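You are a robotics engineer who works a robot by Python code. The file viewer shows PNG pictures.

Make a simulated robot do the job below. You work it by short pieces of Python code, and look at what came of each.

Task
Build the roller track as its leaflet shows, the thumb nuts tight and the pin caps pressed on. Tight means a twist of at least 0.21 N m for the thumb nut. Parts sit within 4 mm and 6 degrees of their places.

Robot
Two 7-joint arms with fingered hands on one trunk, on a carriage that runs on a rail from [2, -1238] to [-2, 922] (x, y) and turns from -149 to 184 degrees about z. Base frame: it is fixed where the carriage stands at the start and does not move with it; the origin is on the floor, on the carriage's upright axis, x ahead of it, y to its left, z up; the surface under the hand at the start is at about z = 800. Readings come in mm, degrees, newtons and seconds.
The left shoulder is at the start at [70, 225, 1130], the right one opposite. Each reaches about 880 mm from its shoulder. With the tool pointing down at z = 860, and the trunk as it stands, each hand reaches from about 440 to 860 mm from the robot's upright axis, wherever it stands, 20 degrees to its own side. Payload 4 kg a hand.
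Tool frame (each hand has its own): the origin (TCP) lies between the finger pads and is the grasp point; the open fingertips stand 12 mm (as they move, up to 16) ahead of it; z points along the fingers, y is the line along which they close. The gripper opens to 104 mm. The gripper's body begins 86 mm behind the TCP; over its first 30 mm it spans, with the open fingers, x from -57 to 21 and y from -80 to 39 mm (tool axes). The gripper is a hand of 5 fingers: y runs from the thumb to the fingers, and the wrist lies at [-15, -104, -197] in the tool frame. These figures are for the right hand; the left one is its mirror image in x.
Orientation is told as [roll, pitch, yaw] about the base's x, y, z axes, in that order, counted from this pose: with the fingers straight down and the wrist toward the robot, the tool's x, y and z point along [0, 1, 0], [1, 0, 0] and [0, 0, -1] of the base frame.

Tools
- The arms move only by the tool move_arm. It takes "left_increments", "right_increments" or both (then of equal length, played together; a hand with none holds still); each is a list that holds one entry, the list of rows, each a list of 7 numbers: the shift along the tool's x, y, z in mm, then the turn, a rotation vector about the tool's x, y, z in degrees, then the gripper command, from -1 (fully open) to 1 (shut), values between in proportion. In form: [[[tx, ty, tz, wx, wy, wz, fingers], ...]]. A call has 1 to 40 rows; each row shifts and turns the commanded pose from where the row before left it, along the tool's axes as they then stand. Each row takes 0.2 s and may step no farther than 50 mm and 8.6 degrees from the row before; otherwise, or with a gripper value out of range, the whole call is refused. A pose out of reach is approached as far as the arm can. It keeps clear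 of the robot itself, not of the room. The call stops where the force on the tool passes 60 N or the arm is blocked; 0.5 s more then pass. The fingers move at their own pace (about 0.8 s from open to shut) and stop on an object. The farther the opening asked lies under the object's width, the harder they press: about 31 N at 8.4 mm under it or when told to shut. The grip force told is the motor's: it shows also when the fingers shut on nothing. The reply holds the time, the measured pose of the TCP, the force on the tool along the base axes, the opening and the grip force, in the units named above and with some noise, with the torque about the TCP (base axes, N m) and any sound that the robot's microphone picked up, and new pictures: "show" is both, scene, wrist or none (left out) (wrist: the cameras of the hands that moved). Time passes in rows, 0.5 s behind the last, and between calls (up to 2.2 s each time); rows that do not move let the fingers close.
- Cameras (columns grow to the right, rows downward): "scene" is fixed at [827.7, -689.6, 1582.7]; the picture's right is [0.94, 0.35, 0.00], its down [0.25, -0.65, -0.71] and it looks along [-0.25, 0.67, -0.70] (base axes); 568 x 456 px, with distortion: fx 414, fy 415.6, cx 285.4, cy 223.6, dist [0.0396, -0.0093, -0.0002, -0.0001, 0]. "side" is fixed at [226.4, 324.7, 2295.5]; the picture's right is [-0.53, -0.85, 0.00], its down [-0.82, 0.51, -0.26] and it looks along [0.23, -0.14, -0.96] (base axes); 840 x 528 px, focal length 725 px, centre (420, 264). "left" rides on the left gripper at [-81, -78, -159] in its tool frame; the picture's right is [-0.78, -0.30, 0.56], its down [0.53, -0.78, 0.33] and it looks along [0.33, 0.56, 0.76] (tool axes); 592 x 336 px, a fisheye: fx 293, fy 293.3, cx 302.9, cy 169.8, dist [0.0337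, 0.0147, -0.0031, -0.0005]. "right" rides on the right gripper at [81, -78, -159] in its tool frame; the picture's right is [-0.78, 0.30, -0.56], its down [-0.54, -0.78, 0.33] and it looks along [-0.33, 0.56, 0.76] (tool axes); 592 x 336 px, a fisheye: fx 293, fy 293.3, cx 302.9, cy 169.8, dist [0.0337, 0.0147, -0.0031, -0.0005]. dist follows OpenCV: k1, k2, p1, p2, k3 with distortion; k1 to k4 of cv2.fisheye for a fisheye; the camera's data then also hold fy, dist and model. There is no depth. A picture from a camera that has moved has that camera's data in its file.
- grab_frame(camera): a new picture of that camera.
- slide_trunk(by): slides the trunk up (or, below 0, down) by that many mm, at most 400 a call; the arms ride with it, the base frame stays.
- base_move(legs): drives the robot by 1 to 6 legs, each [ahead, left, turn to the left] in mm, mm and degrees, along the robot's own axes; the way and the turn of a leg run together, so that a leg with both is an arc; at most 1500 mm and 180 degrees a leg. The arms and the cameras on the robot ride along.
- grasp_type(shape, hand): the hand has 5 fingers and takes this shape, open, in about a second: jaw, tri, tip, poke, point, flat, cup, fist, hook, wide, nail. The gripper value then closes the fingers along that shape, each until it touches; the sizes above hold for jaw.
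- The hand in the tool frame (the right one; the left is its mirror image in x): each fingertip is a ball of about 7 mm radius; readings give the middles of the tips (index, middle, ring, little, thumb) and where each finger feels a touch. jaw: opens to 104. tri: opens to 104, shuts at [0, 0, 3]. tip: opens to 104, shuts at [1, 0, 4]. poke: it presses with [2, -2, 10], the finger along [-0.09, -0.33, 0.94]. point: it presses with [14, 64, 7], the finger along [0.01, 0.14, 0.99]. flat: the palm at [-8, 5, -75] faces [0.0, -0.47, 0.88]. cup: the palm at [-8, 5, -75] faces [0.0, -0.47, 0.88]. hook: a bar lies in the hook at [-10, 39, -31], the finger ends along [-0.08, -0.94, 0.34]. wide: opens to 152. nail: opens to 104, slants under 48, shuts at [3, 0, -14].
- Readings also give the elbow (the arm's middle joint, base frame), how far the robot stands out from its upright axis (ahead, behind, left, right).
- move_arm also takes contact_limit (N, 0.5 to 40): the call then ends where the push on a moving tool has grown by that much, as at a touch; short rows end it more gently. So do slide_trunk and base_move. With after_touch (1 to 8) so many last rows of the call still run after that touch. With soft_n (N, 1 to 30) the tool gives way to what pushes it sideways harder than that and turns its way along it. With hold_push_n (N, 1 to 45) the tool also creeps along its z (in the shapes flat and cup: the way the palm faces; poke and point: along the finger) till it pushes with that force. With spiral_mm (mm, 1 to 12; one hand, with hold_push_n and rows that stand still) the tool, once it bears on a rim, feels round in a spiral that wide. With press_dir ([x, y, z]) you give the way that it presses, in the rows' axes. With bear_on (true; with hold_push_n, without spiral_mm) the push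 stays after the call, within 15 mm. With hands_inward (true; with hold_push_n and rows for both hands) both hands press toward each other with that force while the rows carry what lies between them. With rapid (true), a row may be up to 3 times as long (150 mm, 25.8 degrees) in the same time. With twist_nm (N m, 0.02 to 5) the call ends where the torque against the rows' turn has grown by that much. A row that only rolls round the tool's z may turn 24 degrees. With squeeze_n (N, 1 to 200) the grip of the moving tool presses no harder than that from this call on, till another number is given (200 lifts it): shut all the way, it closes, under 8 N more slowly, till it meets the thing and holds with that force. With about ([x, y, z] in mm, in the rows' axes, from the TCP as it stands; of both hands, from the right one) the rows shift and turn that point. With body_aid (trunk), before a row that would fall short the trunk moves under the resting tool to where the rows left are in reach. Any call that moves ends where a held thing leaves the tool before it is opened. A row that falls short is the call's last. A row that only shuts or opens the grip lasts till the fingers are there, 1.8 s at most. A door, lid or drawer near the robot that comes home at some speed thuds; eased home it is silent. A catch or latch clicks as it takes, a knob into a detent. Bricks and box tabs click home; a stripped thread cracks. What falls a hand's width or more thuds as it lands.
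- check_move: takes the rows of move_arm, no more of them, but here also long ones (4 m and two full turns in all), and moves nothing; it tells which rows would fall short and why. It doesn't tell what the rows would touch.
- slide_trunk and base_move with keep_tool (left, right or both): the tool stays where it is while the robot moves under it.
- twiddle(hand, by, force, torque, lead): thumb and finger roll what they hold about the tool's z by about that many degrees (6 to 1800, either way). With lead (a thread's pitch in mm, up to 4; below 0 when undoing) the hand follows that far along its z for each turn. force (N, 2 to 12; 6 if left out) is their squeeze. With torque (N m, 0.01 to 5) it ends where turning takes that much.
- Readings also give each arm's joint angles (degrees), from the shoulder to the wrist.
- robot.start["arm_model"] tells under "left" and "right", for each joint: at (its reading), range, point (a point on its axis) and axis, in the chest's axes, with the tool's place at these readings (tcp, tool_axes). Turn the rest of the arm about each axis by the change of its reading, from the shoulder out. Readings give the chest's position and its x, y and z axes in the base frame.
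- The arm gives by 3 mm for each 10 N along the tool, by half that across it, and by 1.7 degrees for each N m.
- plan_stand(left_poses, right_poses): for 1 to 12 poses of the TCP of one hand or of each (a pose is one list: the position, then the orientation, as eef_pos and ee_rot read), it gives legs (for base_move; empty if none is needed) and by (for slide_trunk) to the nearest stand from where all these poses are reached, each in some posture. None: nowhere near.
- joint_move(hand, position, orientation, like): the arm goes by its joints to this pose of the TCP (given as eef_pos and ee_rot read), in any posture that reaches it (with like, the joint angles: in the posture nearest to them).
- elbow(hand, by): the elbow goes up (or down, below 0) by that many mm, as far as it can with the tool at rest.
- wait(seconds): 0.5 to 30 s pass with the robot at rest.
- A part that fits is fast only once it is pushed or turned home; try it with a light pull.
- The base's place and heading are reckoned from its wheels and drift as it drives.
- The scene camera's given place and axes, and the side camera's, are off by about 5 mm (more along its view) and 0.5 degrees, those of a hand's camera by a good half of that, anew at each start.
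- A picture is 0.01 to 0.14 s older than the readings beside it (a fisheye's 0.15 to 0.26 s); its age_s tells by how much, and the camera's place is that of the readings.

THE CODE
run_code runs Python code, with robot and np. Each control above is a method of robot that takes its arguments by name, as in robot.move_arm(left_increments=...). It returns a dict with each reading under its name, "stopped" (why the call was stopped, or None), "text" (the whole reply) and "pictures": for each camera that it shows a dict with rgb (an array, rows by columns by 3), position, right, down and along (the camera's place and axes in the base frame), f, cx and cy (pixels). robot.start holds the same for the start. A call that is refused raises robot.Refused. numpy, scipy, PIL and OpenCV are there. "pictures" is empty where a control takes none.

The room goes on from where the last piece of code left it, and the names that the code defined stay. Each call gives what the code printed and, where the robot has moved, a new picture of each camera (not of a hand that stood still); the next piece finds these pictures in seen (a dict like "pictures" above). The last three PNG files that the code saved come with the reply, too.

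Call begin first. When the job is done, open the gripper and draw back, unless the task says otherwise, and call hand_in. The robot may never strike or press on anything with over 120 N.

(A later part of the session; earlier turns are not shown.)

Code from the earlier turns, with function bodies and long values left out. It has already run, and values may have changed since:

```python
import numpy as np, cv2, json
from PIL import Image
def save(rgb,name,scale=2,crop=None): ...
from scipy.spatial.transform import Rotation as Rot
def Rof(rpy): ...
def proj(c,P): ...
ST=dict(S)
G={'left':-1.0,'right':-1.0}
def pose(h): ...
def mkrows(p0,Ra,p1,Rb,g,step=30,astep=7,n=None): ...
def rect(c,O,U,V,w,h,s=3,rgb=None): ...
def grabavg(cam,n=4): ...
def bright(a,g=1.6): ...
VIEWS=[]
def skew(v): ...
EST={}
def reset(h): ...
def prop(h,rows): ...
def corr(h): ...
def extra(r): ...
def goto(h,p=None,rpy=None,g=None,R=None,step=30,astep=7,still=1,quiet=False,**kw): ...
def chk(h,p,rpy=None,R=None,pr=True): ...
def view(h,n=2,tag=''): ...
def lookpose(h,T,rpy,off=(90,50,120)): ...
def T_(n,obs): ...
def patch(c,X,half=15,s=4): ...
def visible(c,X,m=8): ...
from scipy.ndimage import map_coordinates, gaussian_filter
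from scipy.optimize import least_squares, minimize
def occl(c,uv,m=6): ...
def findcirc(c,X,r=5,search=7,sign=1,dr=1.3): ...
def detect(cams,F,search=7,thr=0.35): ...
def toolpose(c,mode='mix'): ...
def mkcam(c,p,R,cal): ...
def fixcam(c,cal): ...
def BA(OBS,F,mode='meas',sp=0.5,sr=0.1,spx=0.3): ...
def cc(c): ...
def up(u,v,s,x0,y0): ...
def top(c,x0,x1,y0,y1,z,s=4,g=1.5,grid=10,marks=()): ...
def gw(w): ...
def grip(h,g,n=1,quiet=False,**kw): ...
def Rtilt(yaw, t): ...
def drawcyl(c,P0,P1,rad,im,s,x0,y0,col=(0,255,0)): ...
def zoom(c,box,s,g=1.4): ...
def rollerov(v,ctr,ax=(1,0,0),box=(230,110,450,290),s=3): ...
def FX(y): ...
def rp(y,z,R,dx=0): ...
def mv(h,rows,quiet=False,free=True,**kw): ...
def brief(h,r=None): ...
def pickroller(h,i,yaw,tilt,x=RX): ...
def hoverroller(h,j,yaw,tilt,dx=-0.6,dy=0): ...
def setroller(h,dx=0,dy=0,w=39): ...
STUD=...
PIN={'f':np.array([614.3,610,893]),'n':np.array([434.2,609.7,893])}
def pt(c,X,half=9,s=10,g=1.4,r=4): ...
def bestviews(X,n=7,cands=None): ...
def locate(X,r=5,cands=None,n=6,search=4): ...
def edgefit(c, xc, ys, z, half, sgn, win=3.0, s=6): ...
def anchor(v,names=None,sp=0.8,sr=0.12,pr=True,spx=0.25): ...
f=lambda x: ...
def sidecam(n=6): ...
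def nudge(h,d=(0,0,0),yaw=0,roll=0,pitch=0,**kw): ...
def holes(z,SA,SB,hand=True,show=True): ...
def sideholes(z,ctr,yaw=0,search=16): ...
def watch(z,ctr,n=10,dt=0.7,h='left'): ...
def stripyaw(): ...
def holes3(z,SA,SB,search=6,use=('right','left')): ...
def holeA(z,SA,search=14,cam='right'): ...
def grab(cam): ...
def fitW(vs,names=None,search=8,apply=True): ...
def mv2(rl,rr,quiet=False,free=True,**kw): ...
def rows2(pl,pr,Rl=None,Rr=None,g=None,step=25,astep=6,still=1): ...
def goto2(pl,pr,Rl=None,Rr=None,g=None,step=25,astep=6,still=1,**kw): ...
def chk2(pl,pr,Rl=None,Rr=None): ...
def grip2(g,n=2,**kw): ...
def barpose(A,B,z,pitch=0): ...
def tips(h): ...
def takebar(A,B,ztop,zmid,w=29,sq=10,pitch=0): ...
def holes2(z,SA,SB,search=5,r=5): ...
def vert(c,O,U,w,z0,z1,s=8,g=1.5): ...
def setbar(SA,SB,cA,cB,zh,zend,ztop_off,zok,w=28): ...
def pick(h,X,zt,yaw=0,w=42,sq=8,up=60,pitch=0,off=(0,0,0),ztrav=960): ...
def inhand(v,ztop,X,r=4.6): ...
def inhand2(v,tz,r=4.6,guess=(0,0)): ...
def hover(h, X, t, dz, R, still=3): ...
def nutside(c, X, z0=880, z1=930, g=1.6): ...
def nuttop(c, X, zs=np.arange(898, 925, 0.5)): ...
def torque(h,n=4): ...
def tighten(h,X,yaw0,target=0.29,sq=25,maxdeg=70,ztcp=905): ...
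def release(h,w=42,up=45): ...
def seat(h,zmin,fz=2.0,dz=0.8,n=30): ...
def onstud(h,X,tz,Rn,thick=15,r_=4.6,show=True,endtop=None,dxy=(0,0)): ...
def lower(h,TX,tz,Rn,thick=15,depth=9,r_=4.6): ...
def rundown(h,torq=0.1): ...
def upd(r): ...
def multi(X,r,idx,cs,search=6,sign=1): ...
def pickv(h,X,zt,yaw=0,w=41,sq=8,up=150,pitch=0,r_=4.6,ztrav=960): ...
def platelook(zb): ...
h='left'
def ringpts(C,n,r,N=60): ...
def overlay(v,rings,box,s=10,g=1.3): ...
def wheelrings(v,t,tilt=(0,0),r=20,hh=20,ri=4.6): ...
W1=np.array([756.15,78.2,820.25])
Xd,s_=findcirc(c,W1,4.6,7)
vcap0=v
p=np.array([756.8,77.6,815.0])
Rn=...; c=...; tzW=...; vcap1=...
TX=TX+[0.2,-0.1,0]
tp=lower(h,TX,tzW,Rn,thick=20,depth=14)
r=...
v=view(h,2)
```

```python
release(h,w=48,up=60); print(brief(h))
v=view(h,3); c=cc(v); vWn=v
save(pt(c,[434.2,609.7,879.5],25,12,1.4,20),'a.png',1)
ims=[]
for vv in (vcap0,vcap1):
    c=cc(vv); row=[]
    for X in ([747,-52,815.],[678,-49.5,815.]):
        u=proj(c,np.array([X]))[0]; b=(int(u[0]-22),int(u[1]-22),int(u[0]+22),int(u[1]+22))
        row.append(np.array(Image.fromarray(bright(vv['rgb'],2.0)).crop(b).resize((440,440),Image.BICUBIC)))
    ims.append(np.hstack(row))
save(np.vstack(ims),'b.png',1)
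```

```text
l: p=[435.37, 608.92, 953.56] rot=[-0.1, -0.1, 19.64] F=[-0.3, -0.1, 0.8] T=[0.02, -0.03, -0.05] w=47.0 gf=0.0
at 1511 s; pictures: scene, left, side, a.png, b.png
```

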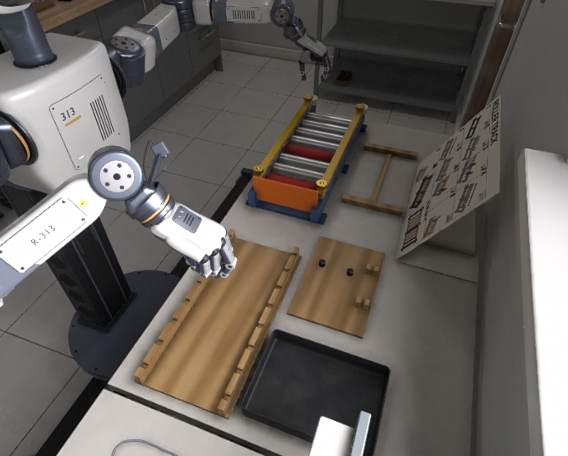

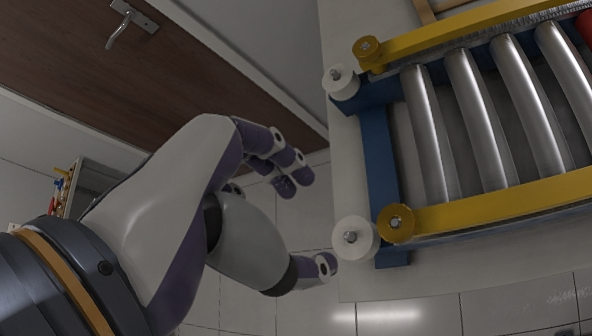

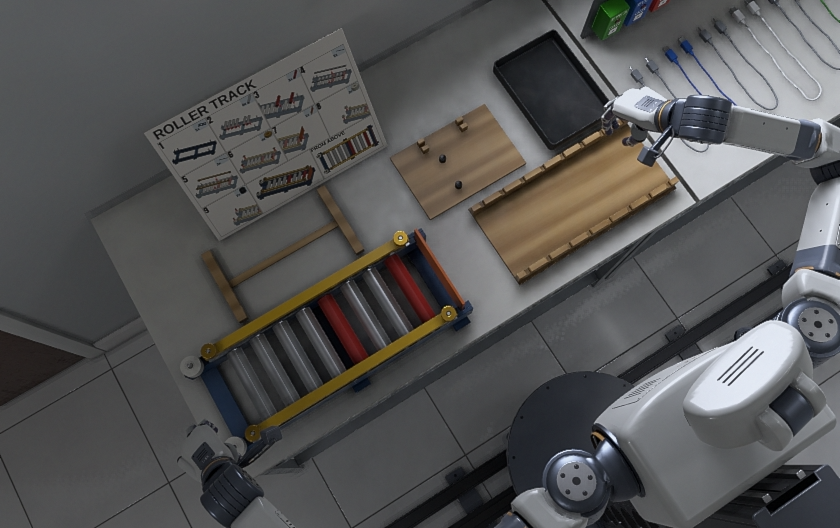

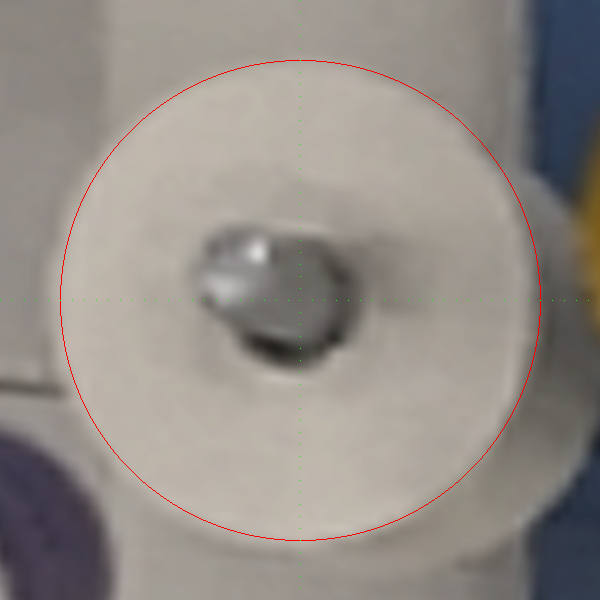

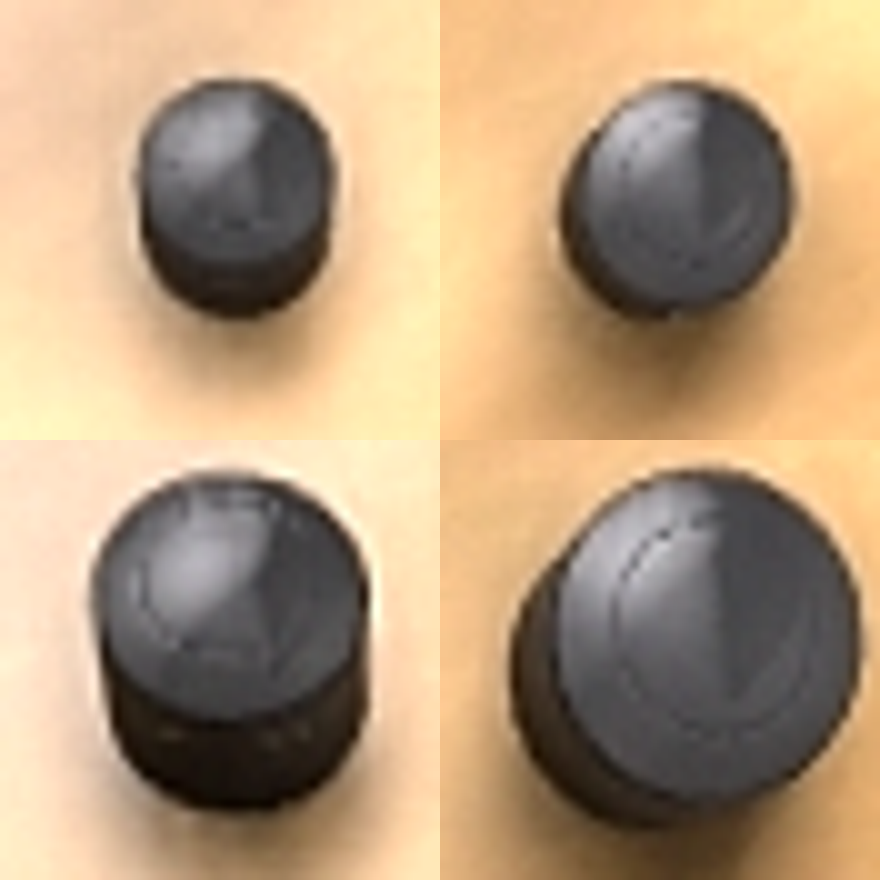

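```python
goto(h,[450,580,1000],still=0,quiet=True)
goto(h,[620,200,1010],rpy=[0,0,0],still=1,quiet=True)
upd(robot.grasp_type(shape='tip',hand=h)); G[h]=-1; print(ST['left_fingertips'])
goto(h,[690,0,960],g=gw(30),still=0,quiet=True)
CV=[]
for p_,rp in [([678,-49.5,885],[0,0,0]),([678,-49.5,850],[0,0,0]),([747,-52,850],[0,0,0]),([747,-52,885],[0,0,-20])]:
    goto(h,p_,rpy=rp,step=15,still=3); CV.append(view(h,3))
print(ST['left_fingertips'])
save(np.vstack([np.hstack([CV[0]['rgb'],CV[1]['rgb']]),np.hstack([CV[2]['rgb'],CV[3]['rgb']])]),'a.png',1.5)
```

```text
[[0.4, 57.5, 3.3], [9.5, -4.1, -43.7], [24.5, -7.0, -55.2], [36.4, -7.5, -62.6], [-0.5, -59.2, 1.0]]
l: p=[677.28, -48.73, 886.66] rot=[0.0, 0.2, 0.14] F=[0.2, 0.1, -0.2] T=[-0.02, 0.01, 0.0] w=27.8 gf=0.3 
l: p=[676.68, -49.63, 850.66] rot=[0.0, 0.2, 0.14] F=[0.0, 0.0, 0.0] T=[-0.04, -0.03, -0.03] w=27.8 gf=0.1 
l: p=[747.38, -51.69, 849.16] rot=[0.0, 0.2, 0.14] F=[0.4, 0.1, 0.3] T=[0.0, -0.02, -0.01] w=27.8 gf=0.1 
l: p=[748.28, -52.69, 886.56] rot=[0.1, -0.4, -20.26] F=[-0.0, -0.4, 0.3] T=[-0.02, 0.0, 0.0] w=27.8 gf=0.1 
[[-0.4, 21.7, 3.8], [9.9, -3.6, -47.4], [24.5, -7.0, -55.2], [36.4, -7.5, -62.6], [-0.2, -22.5, 3.1]]
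at 1525 s; pictures: scene, left, side, a.png
```

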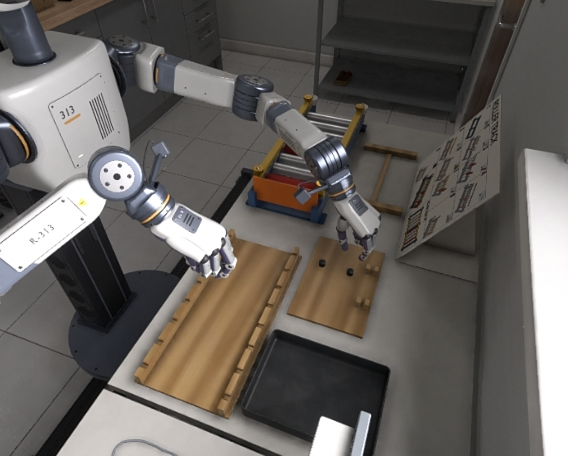

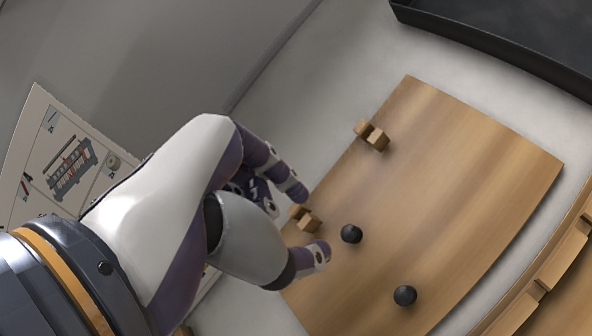

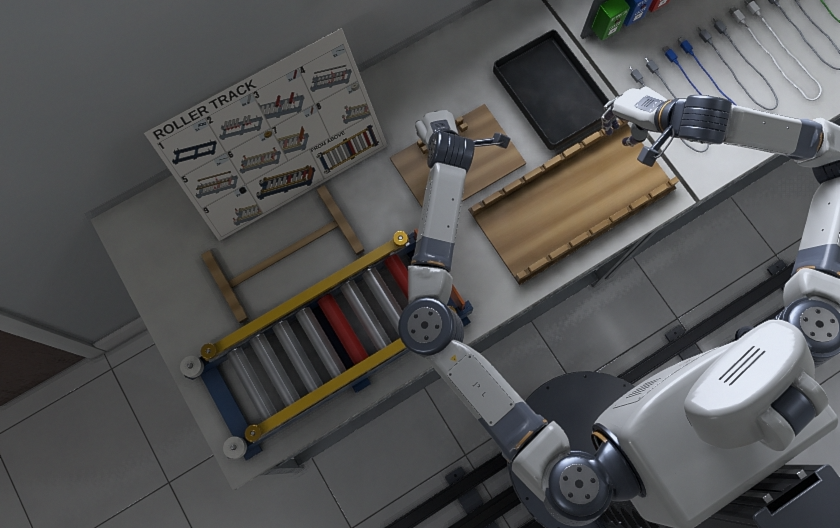

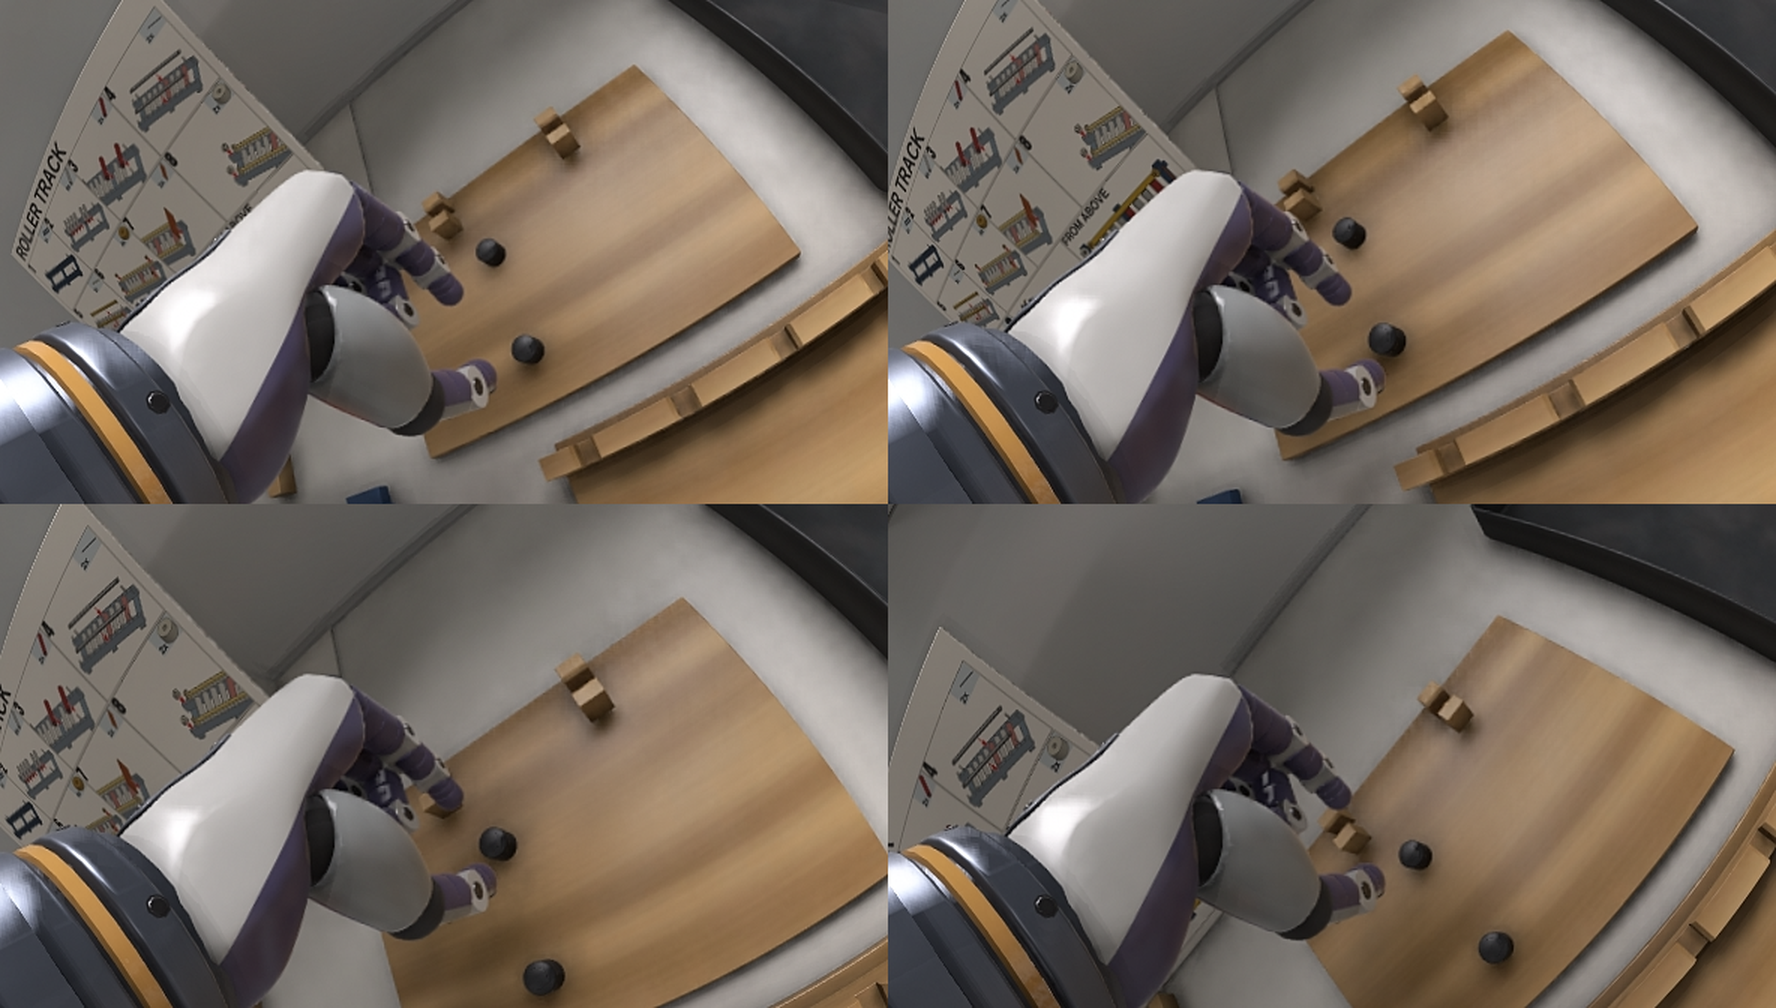

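```python
import cv2
DIRS=np.c_[np.cos(np.linspace(0,2*np.pi,24,endpoint=False)),np.sin(np.linspace(0,2*np.pi,24,endpoint=False))]
def blob(v,X,half=22,s=6):
    c=cc(v); u=proj(c,np.array([X],float))[0]; b=(int(u[0]-half),int(u[1]-half),int(u[0]+half),int(u[1]+half))
    im=np.array(Image.fromarray(v['rgb']).crop(b).resize((2*half*s,2*half*s),Image.BICUBIC)).astype(float)
    ch=im[...,0]-0.6*im[...,2]   # wood is reddish, cap is grey
    m=half*s; core=np.median(ch[m-20:m+20,m-20:m+20])
    pts=[]
    for th in np.linspace(0,2*np.pi,72,endpoint=False):
        rr=np.arange(4*s,(half-1)*s); pr=map_coordinates(im[...,0],[m+rr*np.sin(th),m+rr*np.cos(th)],order=1)
        gd=np.gradient(np.log(pr+25)); k=gd.argmax(); pts.append([m+rr[k]*np.cos(th),m+rr[k]*np.sin(th)])
    pts=(np.array(pts)+.5)/s-.5+b[:2]
    return pts
CAP0=[np.array([747,-52,815.]),np.array([678,-49.5,815.])]
VS=[vcap0,vcap1]+CV
OB=[[blob(v_,X) for X in CAP0] for v_ in VS]
def cylpts(x,y,z0,z1,r): return np.vstack([ringpts(np.array([x,y,z0]),[0,0,1],r,48),ringpts(np.array([x,y,z1]),[0,0,1],r,48)])
CS_=[cc(v_) for v_ in VS]
def res(q):
    out=[]
    for i,c in enumerate(CS_):
        for j in range(2):
            U=proj(c,cylpts(q[2*j],q[2*j+1],q[4],q[5],q[6])+q[7+3*i:10+3*i])
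            out.append(((U@DIRS.T).max(0)-(OB[i][j]@DIRS.T).max(0))/0.3)
    return np.r_[np.concatenate(out),q[7:]/0.5]
q0=np.r_[747,-52,678,-49.5,808.5,822,8,np.zeros(3*len(VS))]
sol=least_squares(res,q0,loss='soft_l1'); q=sol.x; print(q[:7]); print(q[7:].reshape(-1,3)); print(np.median(np.abs(res(q))))
ims=[]
for j in range(2):
    row=[]
    for i,v_ in enumerate(VS):
        u=proj(CS_[i],np.array([CAP0[j]]))[0]; b=(int(u[0]-22),int(u[1]-22),int(u[0]+22),int(u[1]+22))
        row.append(overlay(v_,[cylpts(q[2*j],q[2*j+1],q[4],q[5],q[6])+q[7+3*i:10+3*i]],b,7,1.8))
    ims.append(np.hstack(row))
save(np.vstack(ims),'a.png',1)
```

```text
[748.73 -53.31 678.55 -50.35 809.9  820.8    8.04]
[[ 0.49 -0.36 -0.01]
 [-0.32  0.04 -0.13]
 [ 0.35 -0.1   0.24]
 [-0.6  -0.36  0.11]
 [ 0.09  0.67 -0.51]
 [-0.07  0.27  0.18]]
0.47989642529093623
at 1525 s; pictures: a.png
```

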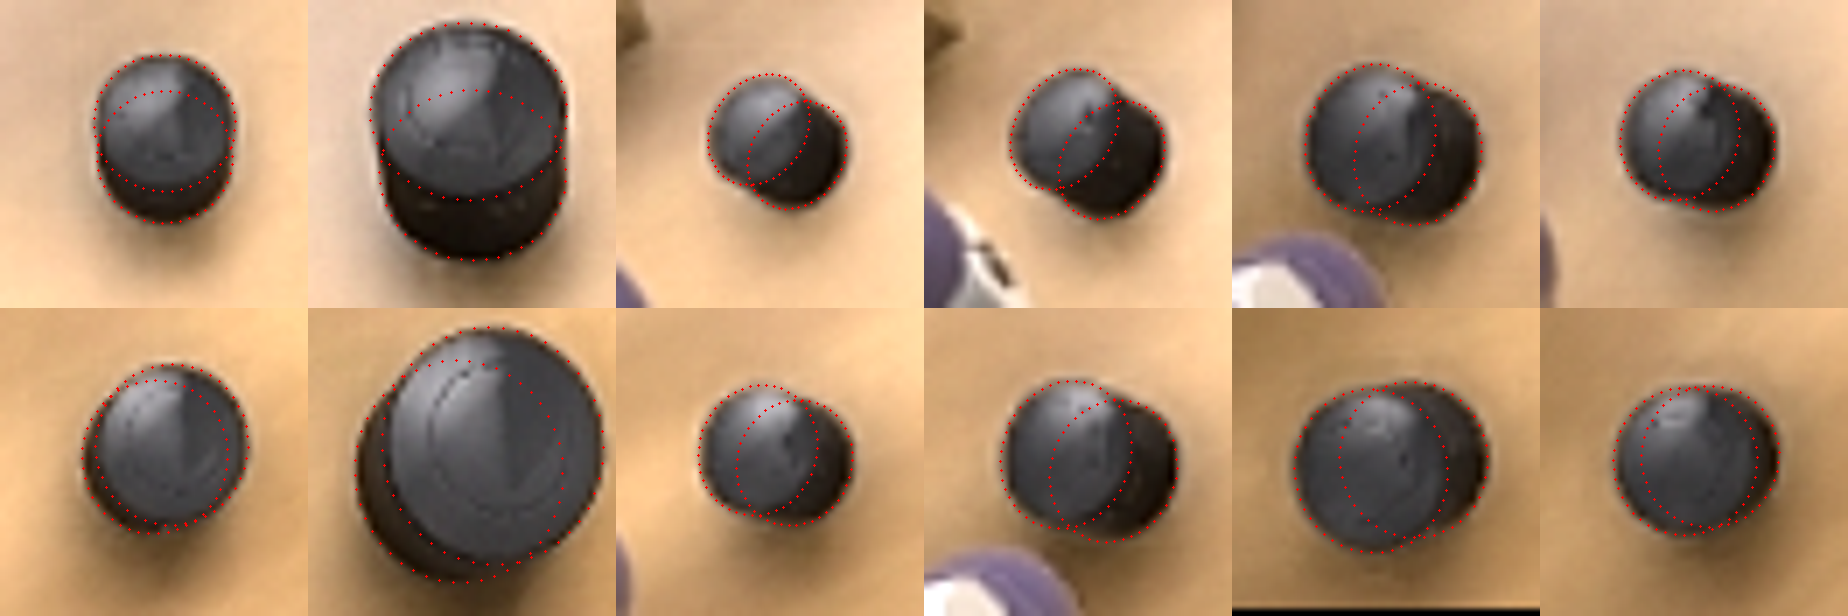

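```python
CAP=[np.array([q[0],q[1],820.8]),np.array([q[2],q[3],820.8])]
def capfit(v,X0,z0=809.9,z1=820.8):
    c=cc(v); P=blob(v,[X0[0],X0[1],(z0+z1)/2])
    f=lambda x:((proj(c,cylpts(x[0],x[1],z0,z1,8.04))@DIRS.T).max(0)-(P@DIRS.T).max(0))/0.3
    s=least_squares(f,X0[:2],loss='soft_l1'); return np.r_[s.x,z1],np.median(np.abs(f(s.x)))
def caprings(v,t,tilt=(0,0)):
    p,R=toolpose(v); n=R@Rot.from_euler('xy',tilt,degrees=True).apply([0,0,1]); C=p+R@np.array(t)
    return [ringpts(C,n,8.04,36),ringpts(C+10.9*n,n,8.04,36)]
X=CAP[1]
goto(h,[X[0],X[1],880],rpy=[0,0,0],g=gw(28),still=0,quiet=True)
goto(h,[X[0],X[1],852],step=10,still=3); v=view(h,3); Xd,e=capfit(v,X); d=Xd-X+(EST[h]['p']-toolpose(v)[0]); print(Xd,e,d)
p=np.array([X[0]+d[0],X[1]+d[1],821.3])
goto(h,p+[0,0,12],step=8,still=1,quiet=True)
r=goto(h,p,step=2,still=3,contact_limit=3); print(ST['left_fingertips'])
v=view(h,3); pp,RR=toolpose(v); t0=RR.T@(Xd-pp); print(t0)
BOX=(275,190,345,260)
save(overlay(v,caprings(v,t0),BOX,12,1.8),'a.png',1)
```

```text
l: p=[678.78, -49.73, 850.46] rot=[0.1, 0.0, 0.14] F=[-0.1, -0.1, -0.4] T=[0.0, -0.01, 0.02] w=26.8 gf=0.0 
[678.57 -50.29 820.8 ] 0.8458544698767886 [-0.   -0.22  0.52]
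l: p=[678.48, -49.23, 821.86] rot=[0.1, 0.0, 0.14] F=[0.2, 0.2, -0.4] T=[-0.03, 0.02, 0.01] w=26.8 gf=0.1 
[[0.4, 19.9, 4.2], [9.9, -3.6, -47.4], [24.5, -7.0, -55.2], [36.4, -7.5, -62.6], [0.4, -21.7, 3.4]]
[-0.22  0.02  1.26]
at 1531 s; pictures: scene, left, side, a.png
```

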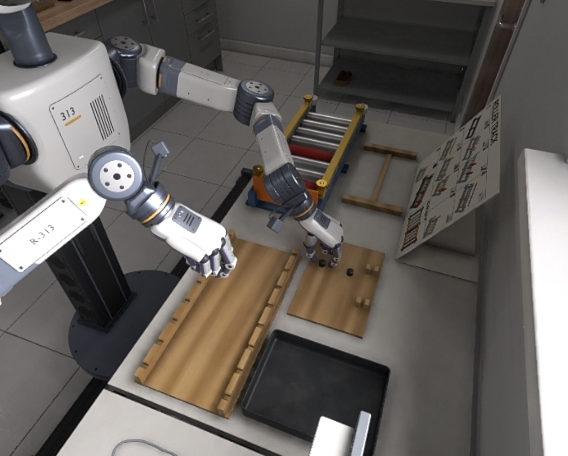

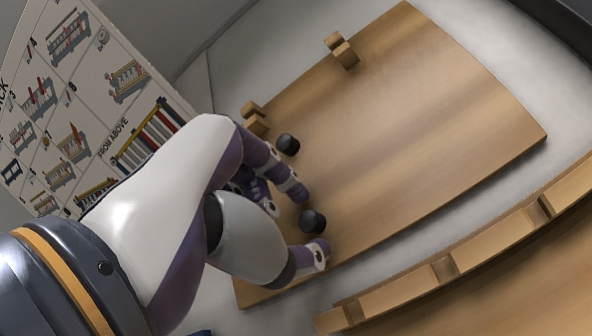

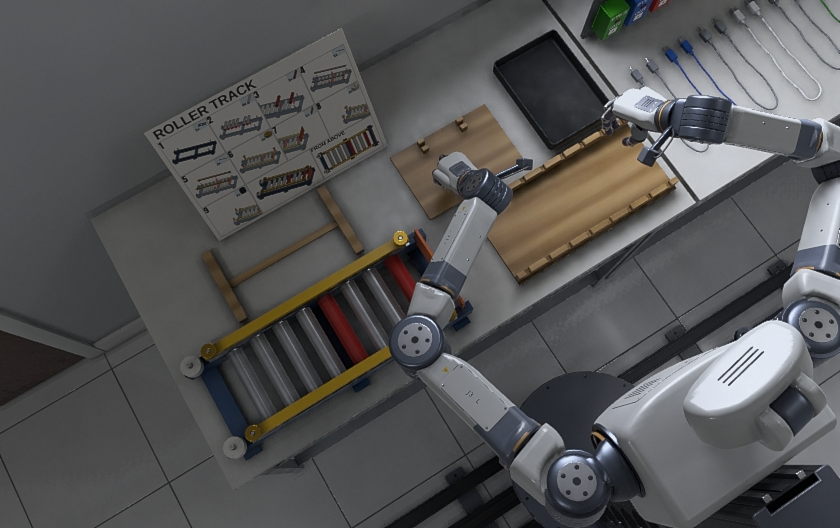

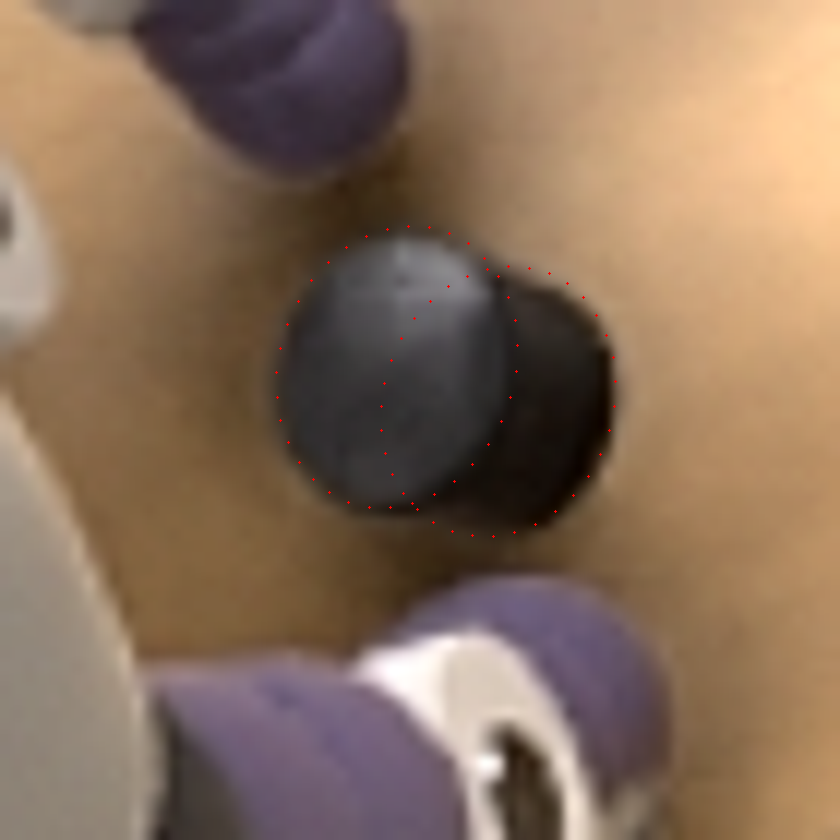

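```python
for k in range(8):
    r=nudge(h,[0,0,-0.7],quiet=True); print(round(EST[h]['p'][2],2),r[h+'_mean force'],r.get('left_touch'))
    if r[h+'_mean force'][2]>0.6: break
nudge(h,[0,0,0.9])
v=view(h,3); pp,RR=toolpose(v); t0=RR.T@(Xd-pp); print(t0); v0=v
grip(h,1,3,squeeze_n=7); print(ST['left_fingertips'])
vg=view(h,3)
p=EST[h]['p'].copy()
goto(h,p+[0,0,8],step=2,still=1,quiet=True); r=goto(h,p+[0,0,30],step=8,still=3); print(ST['left_fingertips'])
v=view(h,3)
save(np.hstack([overlay(w_,caprings(w_,t0),BOX,9,1.8) for w_ in (v0,vg,v)]),'a.png',1)
```

```text
820.66 [-0.14, 0.29, -0.09] None
819.96 [0.1, -0.06, -0.34] None
819.26 [0.0, 0.07, 0.74] [None, None, None, None, [-4.5, -25.3, 11.9]]
l: p=[678.38, -50.43, 820.06] rot=[0.1, -0.1, 0.14] F=[-0.3, 0.0, 0.3] T=[-0.01, 0.02, -0.05] w=29.4 gf=0.0 
[ 0.08  0.24 -0.17]
l: p=[678.38, -50.93, 820.66] rot=[0.1, -0.1, 0.14] F=[0.2, 0.3, 0.2] T=[0.02, 0.02, 0.02] w=9.8 gf=2.8 left_touch: [[0.2, 6.8, 3.6], -, -, -, [-0.6, -8.9, 3.2]]
[[-1.3, 12.2, 3.8], [9.8, -3.5, -55.6], [25.1, -6.1, -62.9], [35.3, -6.6, -68.3], [-0.4, -14.2, 3.1]]
l: p=[678.28, -49.83, 850.06] rot=[0.1, -0.1, 0.14] F=[-0.5, 0.0, -0.2] T=[0.0, -0.02, -0.03] w=10.7 gf=2.9 left_touch: [[-0.2, 7.3, 2.7], -, -, -, [-0.1, -9.7, 3.5]]
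[[-1.3, 12.2, 3.8], [9.1, -3.3, -54.1], [24.7, -6.0, -63.1], [37.2, -6.7, -66.3], [0.5, -15.5, 3.4]]
at 1539 s; pictures: scene, left, side, a.png
```

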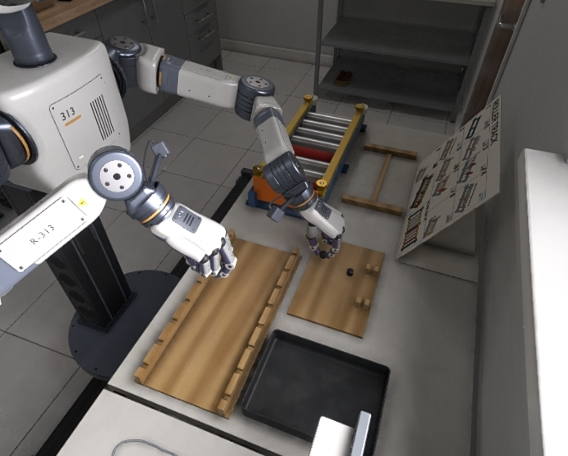

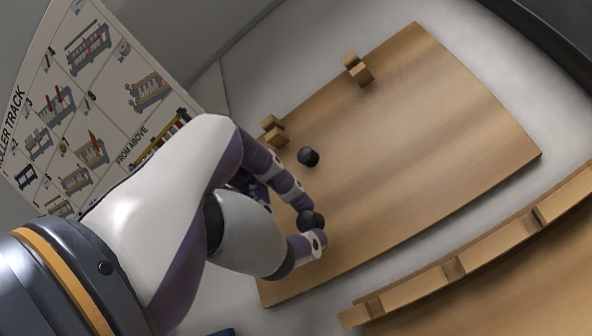

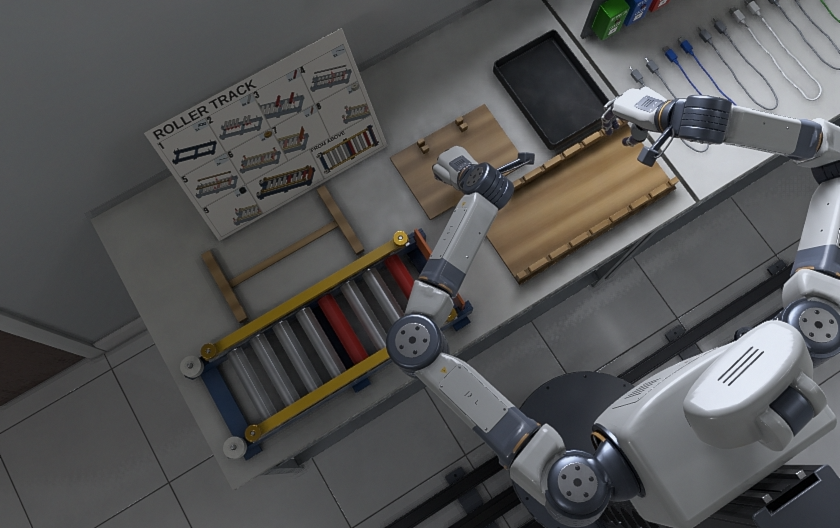

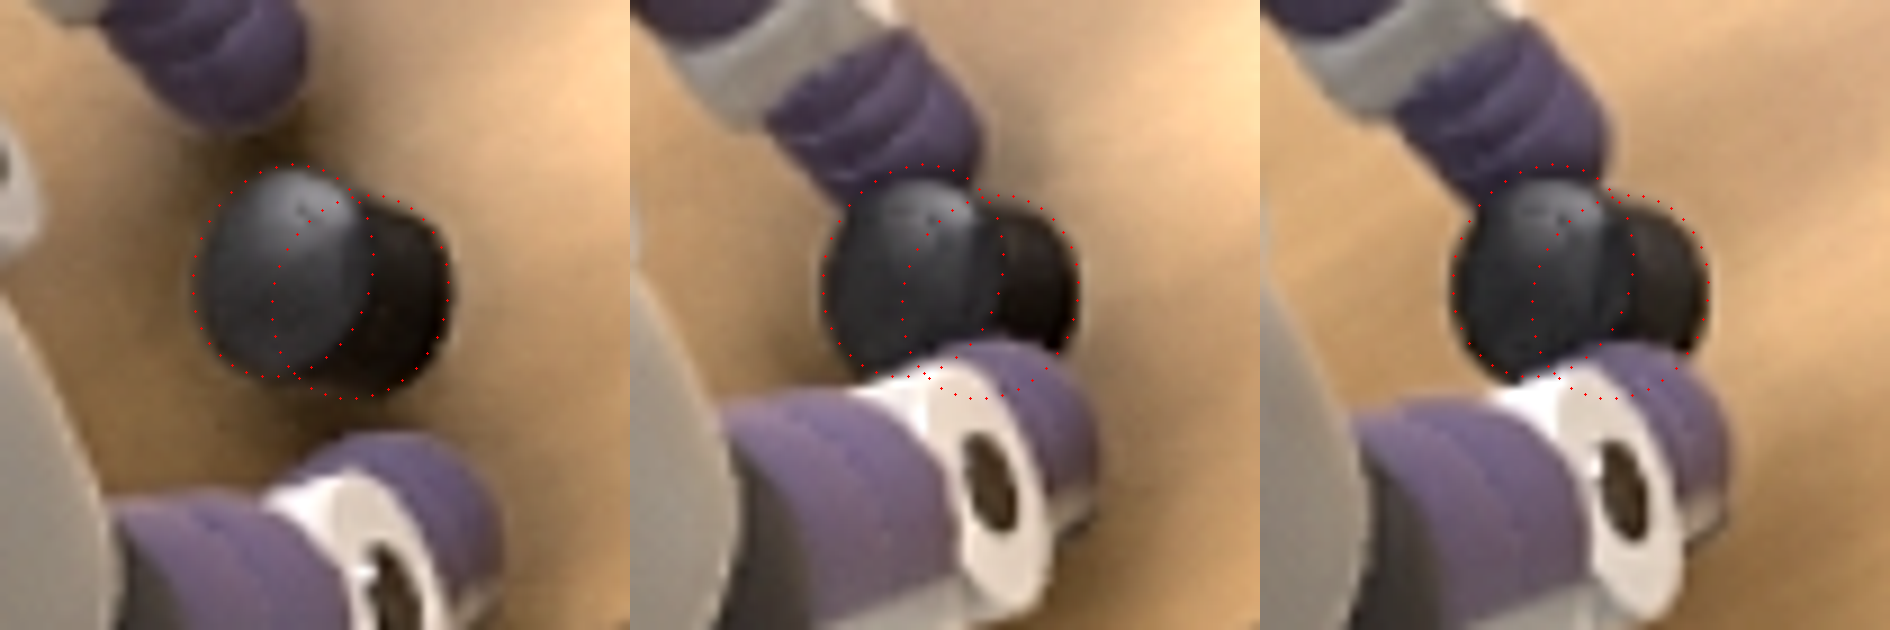

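```python
goto(h,p+[0,0,2.5],step=6,still=2)
r=grip(h,1,6,squeeze_n=12); print(r['text'][:1500])
v=view(h,3)
save(np.hstack([overlay(w_,caprings(w_,t0),BOX,9,1.8) for w_ in (vg,v)]),'a.png',1)
```

```text
l: p=[677.78, -50.73, 823.66] rot=[0.1, -0.1, 0.14] F=[-0.1, -0.2, -1.0] T=[0.01, 0.0, 0.02] w=11.6 gf=3.7 left_touch: [[0.0, 8.1, 3.2], -, -, -, [-1.0, -8.2, 3.6]]
l: p=[677.88, -50.53, 823.76] rot=[0.1, -0.1, 0.14] F=[-0.1, 0.1, 0.3] T=[-0.04, 0.0, 0.01] w=8.8 gf=5.7 left_touch: [[-0.1, 6.0, 3.7], -, -, -, [0.4, -7.6, 2.7]]
time_s: 1542.0
left_eef_pos: [677.4, -49.8, 824.0]
left_ee_rot: [0.1, -0.1, 0.1]
left_force: [-0.6, -0.2, -0.4]
left_mean force: [-0.07, 0.06, 0.3]
left_ft_torque: [-0.04, 0.0, 0.01]
left_width: 8.8
left_grasp_force: 5.7
left_shape: tip
left_fingertips: [[-0.6, 11.9, 4.4], [7.9, -2.0, -56.8], [25.5, -5.8, -64.1], [36.4, -5.8, -68.6], [0.5, -14.3, 3.3]]
left_touch: [[-0.1, 6.0, 3.7], -, -, -, [0.4, -7.6, 2.7]]
left_joint angles: [74.0, 17.0, -84.4, 75.5, 41.6, -68.9, 65.3]
left_elbow: [388.0, 226.2, 1041.7]
right_eef_pos: [538.3, -308.8, 1030.2]
right_ee_rot: [-0.2, -0.1, 9.8]
right_force: [0.8, -0.1, 0.4]
right_mean force: [0.23, -0.12, -0.26]
right_ft_torque: [0.02, 0.02, 0.03]
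right_width: 21.8
right_grasp_force: 0.1
right_shape: tri
right_fingertips: [[8.0, 19.0, 4.1], [-9.2, 17.8, 4.0], [-25.7, -6.2, -55.7], [-37.0, -8.4, -61.5], [0.0, -18.6, 2.8]]
right_joint angles: [80.7, 57.9, -60.8, 116.5, 68.1, -85.5, 44.5]
right_elbow: [266.0, -585.3, 1110.9]
left joints allow a turn about the tool's z of: [100.0, -80.0]
trunk travel left (down, up): [-629.0, 311.0]
robot x, y, heading: [-0.8, -79.0, 0.0]
stands out: [721.0, 228.0, 1223.0, 1378.0]
chest position: [0.5, -81.2, 1132.6]
chest axes: [[1.0, 0.0029, 0.0], [-0.0029, 1.0, 0.0], [0.0, 0.0, 1.0]]
at 1542 s; pictures: scene, left, side, a.png
```

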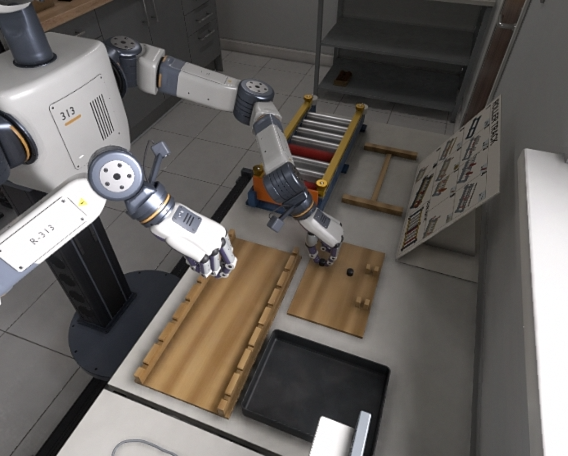

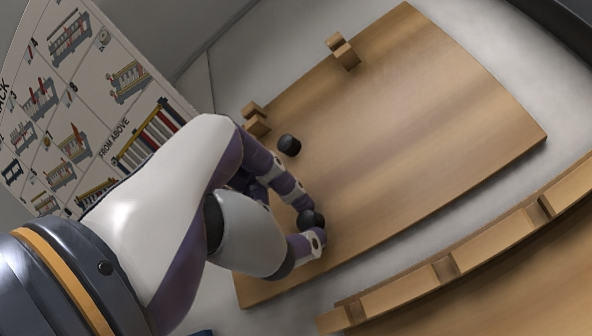

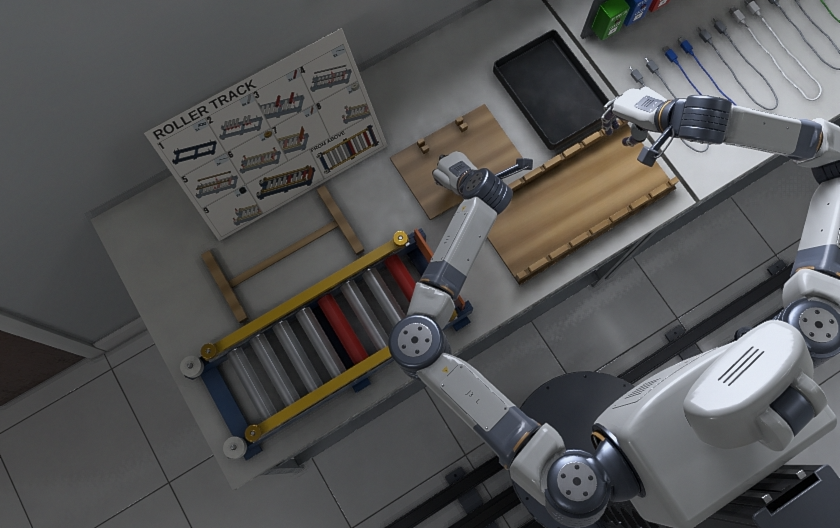

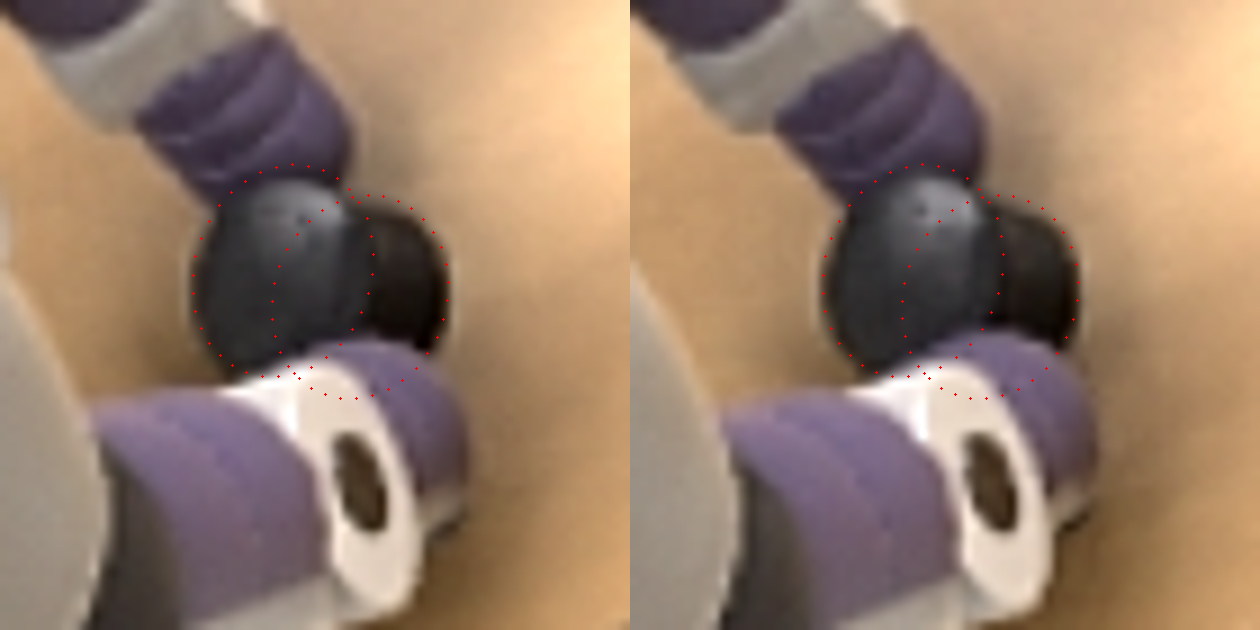

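```python
for k in range(3):
    r=grip(h,1,5,squeeze_n=20)
v=view(h,3); print(ST['left_fingertips'])
save(np.hstack([overlay(w_,caprings(w_,t0),BOX,9,1.8) for w_ in (vg,v)]),'a.png',1)
```

```text
l: p=[677.78, -50.63, 823.76] rot=[0.1, -0.1, 0.14] F=[0.0, 0.4, -0.3] T=[-0.02, 0.01, -0.01] w=8.4 gf=9.1 left_touch: [[0.0, 6.8, 3.9], -, -, -, [-0.3, -9.1, 3.5]]
l: p=[677.78, -50.63, 823.76] rot=[0.1, -0.1, 0.14] F=[0.1, -0.1, 0.1] T=[0.01, 0.02, 0.01] w=8.4 gf=9.0 left_touch: [[0.8, 6.0, 3.0], -, -, -, [0.1, -9.3, 3.2]]
l: p=[677.78, -50.63, 823.76] rot=[0.1, -0.1, 0.14] F=[-0.4, 0.0, 0.3] T=[-0.02, 0.01, 0.0] w=8.4 gf=9.0 left_touch: [[0.0, 7.4, 4.1], -, -, -, [0.5, -9.1, 2.5]]
[[-1.8, 10.4, 3.8], [7.7, -2.0, -59.3], [24.8, -4.1, -64.7], [36.8, -6.6, -70.1], [0.5, -14.3, 3.3]]
at 1545 s; pictures: scene, side, a.png
```

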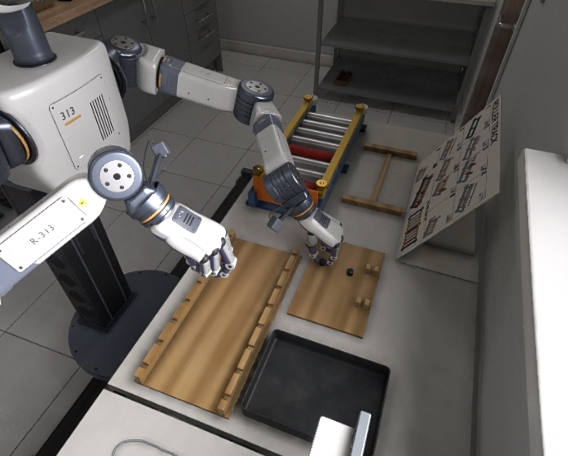

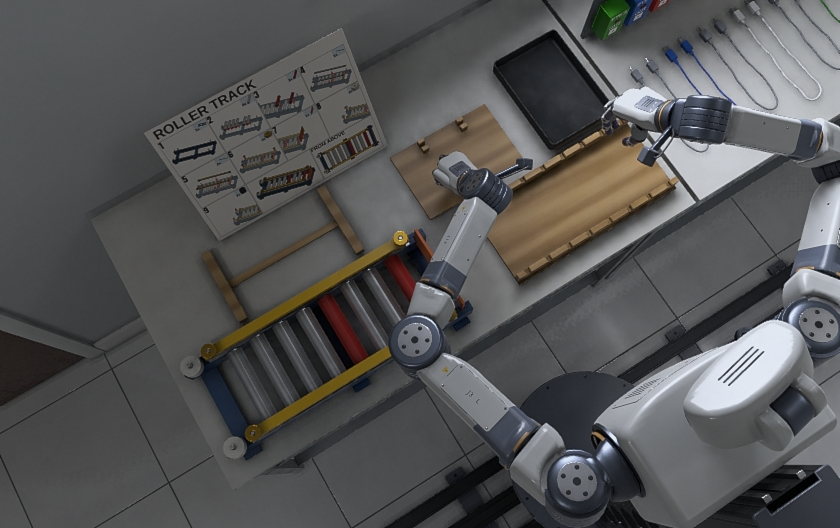

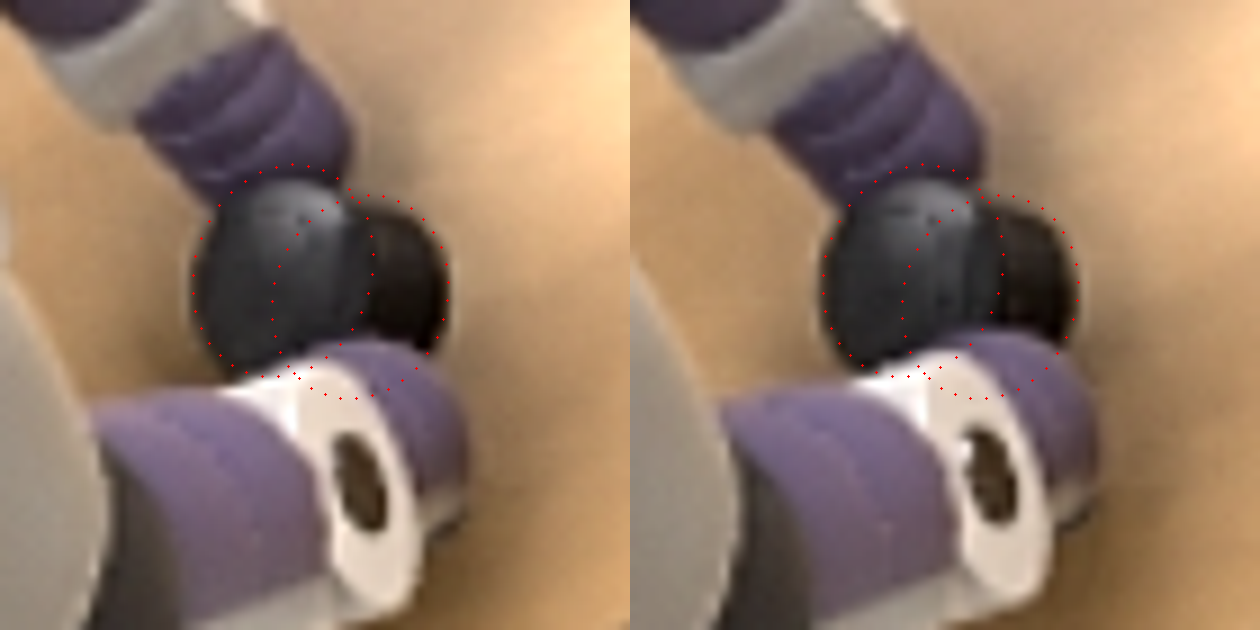

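```python
def caphand(v,t,pr=True):
    c=cc(v); t=np.array(t,float); g=np.log(v['rgb'].astype(float)[...,0]+25)
    for it in range(3):
        A,B=[proj(c,P) for P in caprings(v,t)]; E=[]
        for k,(U,a0,a1) in enumerate(((A,125,215),(B,-75,15))):
            m=U[:-1].mean(0)
            for i in range(len(U)-1):
                tg=U[(i+1)%(len(U)-1)]-U[(i-1)%(len(U)-1)]; n=np.array([tg[1],-tg[0]]); n/=np.linalg.norm(n); n*=np.sign(n@(U[i]-m))
                a=np.degrees(np.arctan2(n[1],n[0])); a=a+360 if a<-100 else a
                if a0<=a<=a1:
                    s_=np.arange(-3.5,3.51,.1); pr_=map_coordinates(g,[U[i,1]+s_*n[1],U[i,0]+s_*n[0]],order=3); gd=np.gradient(pr_); j=gd.argmax()
                    E.append((k,i,n,U[i]+s_[j]*n,gd[j]))
        def f(x):
            UU=[proj(c,P) for P in caprings(v,[x[0],x[1],t[2]])]
            return np.array([(UU[k][i]-u)@n for k,i,n,u,_ in E])/0.3
        s=least_squares(f,t[:2],loss='soft_l1',diff_step=None); t[:2]=s.x
    if pr: print('cap in hand',t,'res px',np.round(np.median(f(s.x))*.3,2),np.round(np.abs(f(s.x)).max()*.3,2),len(E))
    return t
print('open:',caphand(v0,t0)); tC=caphand(v,t0)
goto(h,p+[0,0,30],step=8,still=0,quiet=True); goto(h,p+[0,0,170],step=20,still=0,quiet=True)
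Rn=Rof([0,0,30]); goto(h,[614,500,990],R=Rn,step=25,still=0,quiet=True)
X=np.array([614.0,610,893.]); hover(h,X,tC,55,Rn)
v=view(h,3); tC=caphand(v,tC); c=cc(v); print(EST[h]['p']-toolpose(v)[0])
save(overlay(v,caprings(v,tC),(275,190,385,270),10,1.6),'a.png',1)
save(np.hstack([pt(c,STUD['fB'],15,12,1.6),pt(c,X-[0,0,4],15,12,1.6),pt(c,X-[0,0,13.5],15,12,1.6)]),'b.png',1)
```

```text
cap in hand [-0.02 -0.37 -0.17] res px 0.18 0.68 17
open: [-0.02 -0.37 -0.17]
cap in hand [ 0.64 -0.29 -0.17] res px 0.12 0.88 17
l: p=[615.77, 609.53, 948.56] rot=[-0.2, -0.1, 29.64] F=[0.2, 0.4, -0.1] T=[0.0, -0.01, 0.03] w=9.0 gf=8.9 left_touch: [[-0.2, 7.4, 3.6], -, -, -, [1.6, -7.7, 3.4]]
cap in hand [ 1.67  0.63 -0.17] res px 0.22 0.62 17
[-0.18  0.26 -0.54]
at 1555 s; pictures: scene, left, side, a.png, b.png
```

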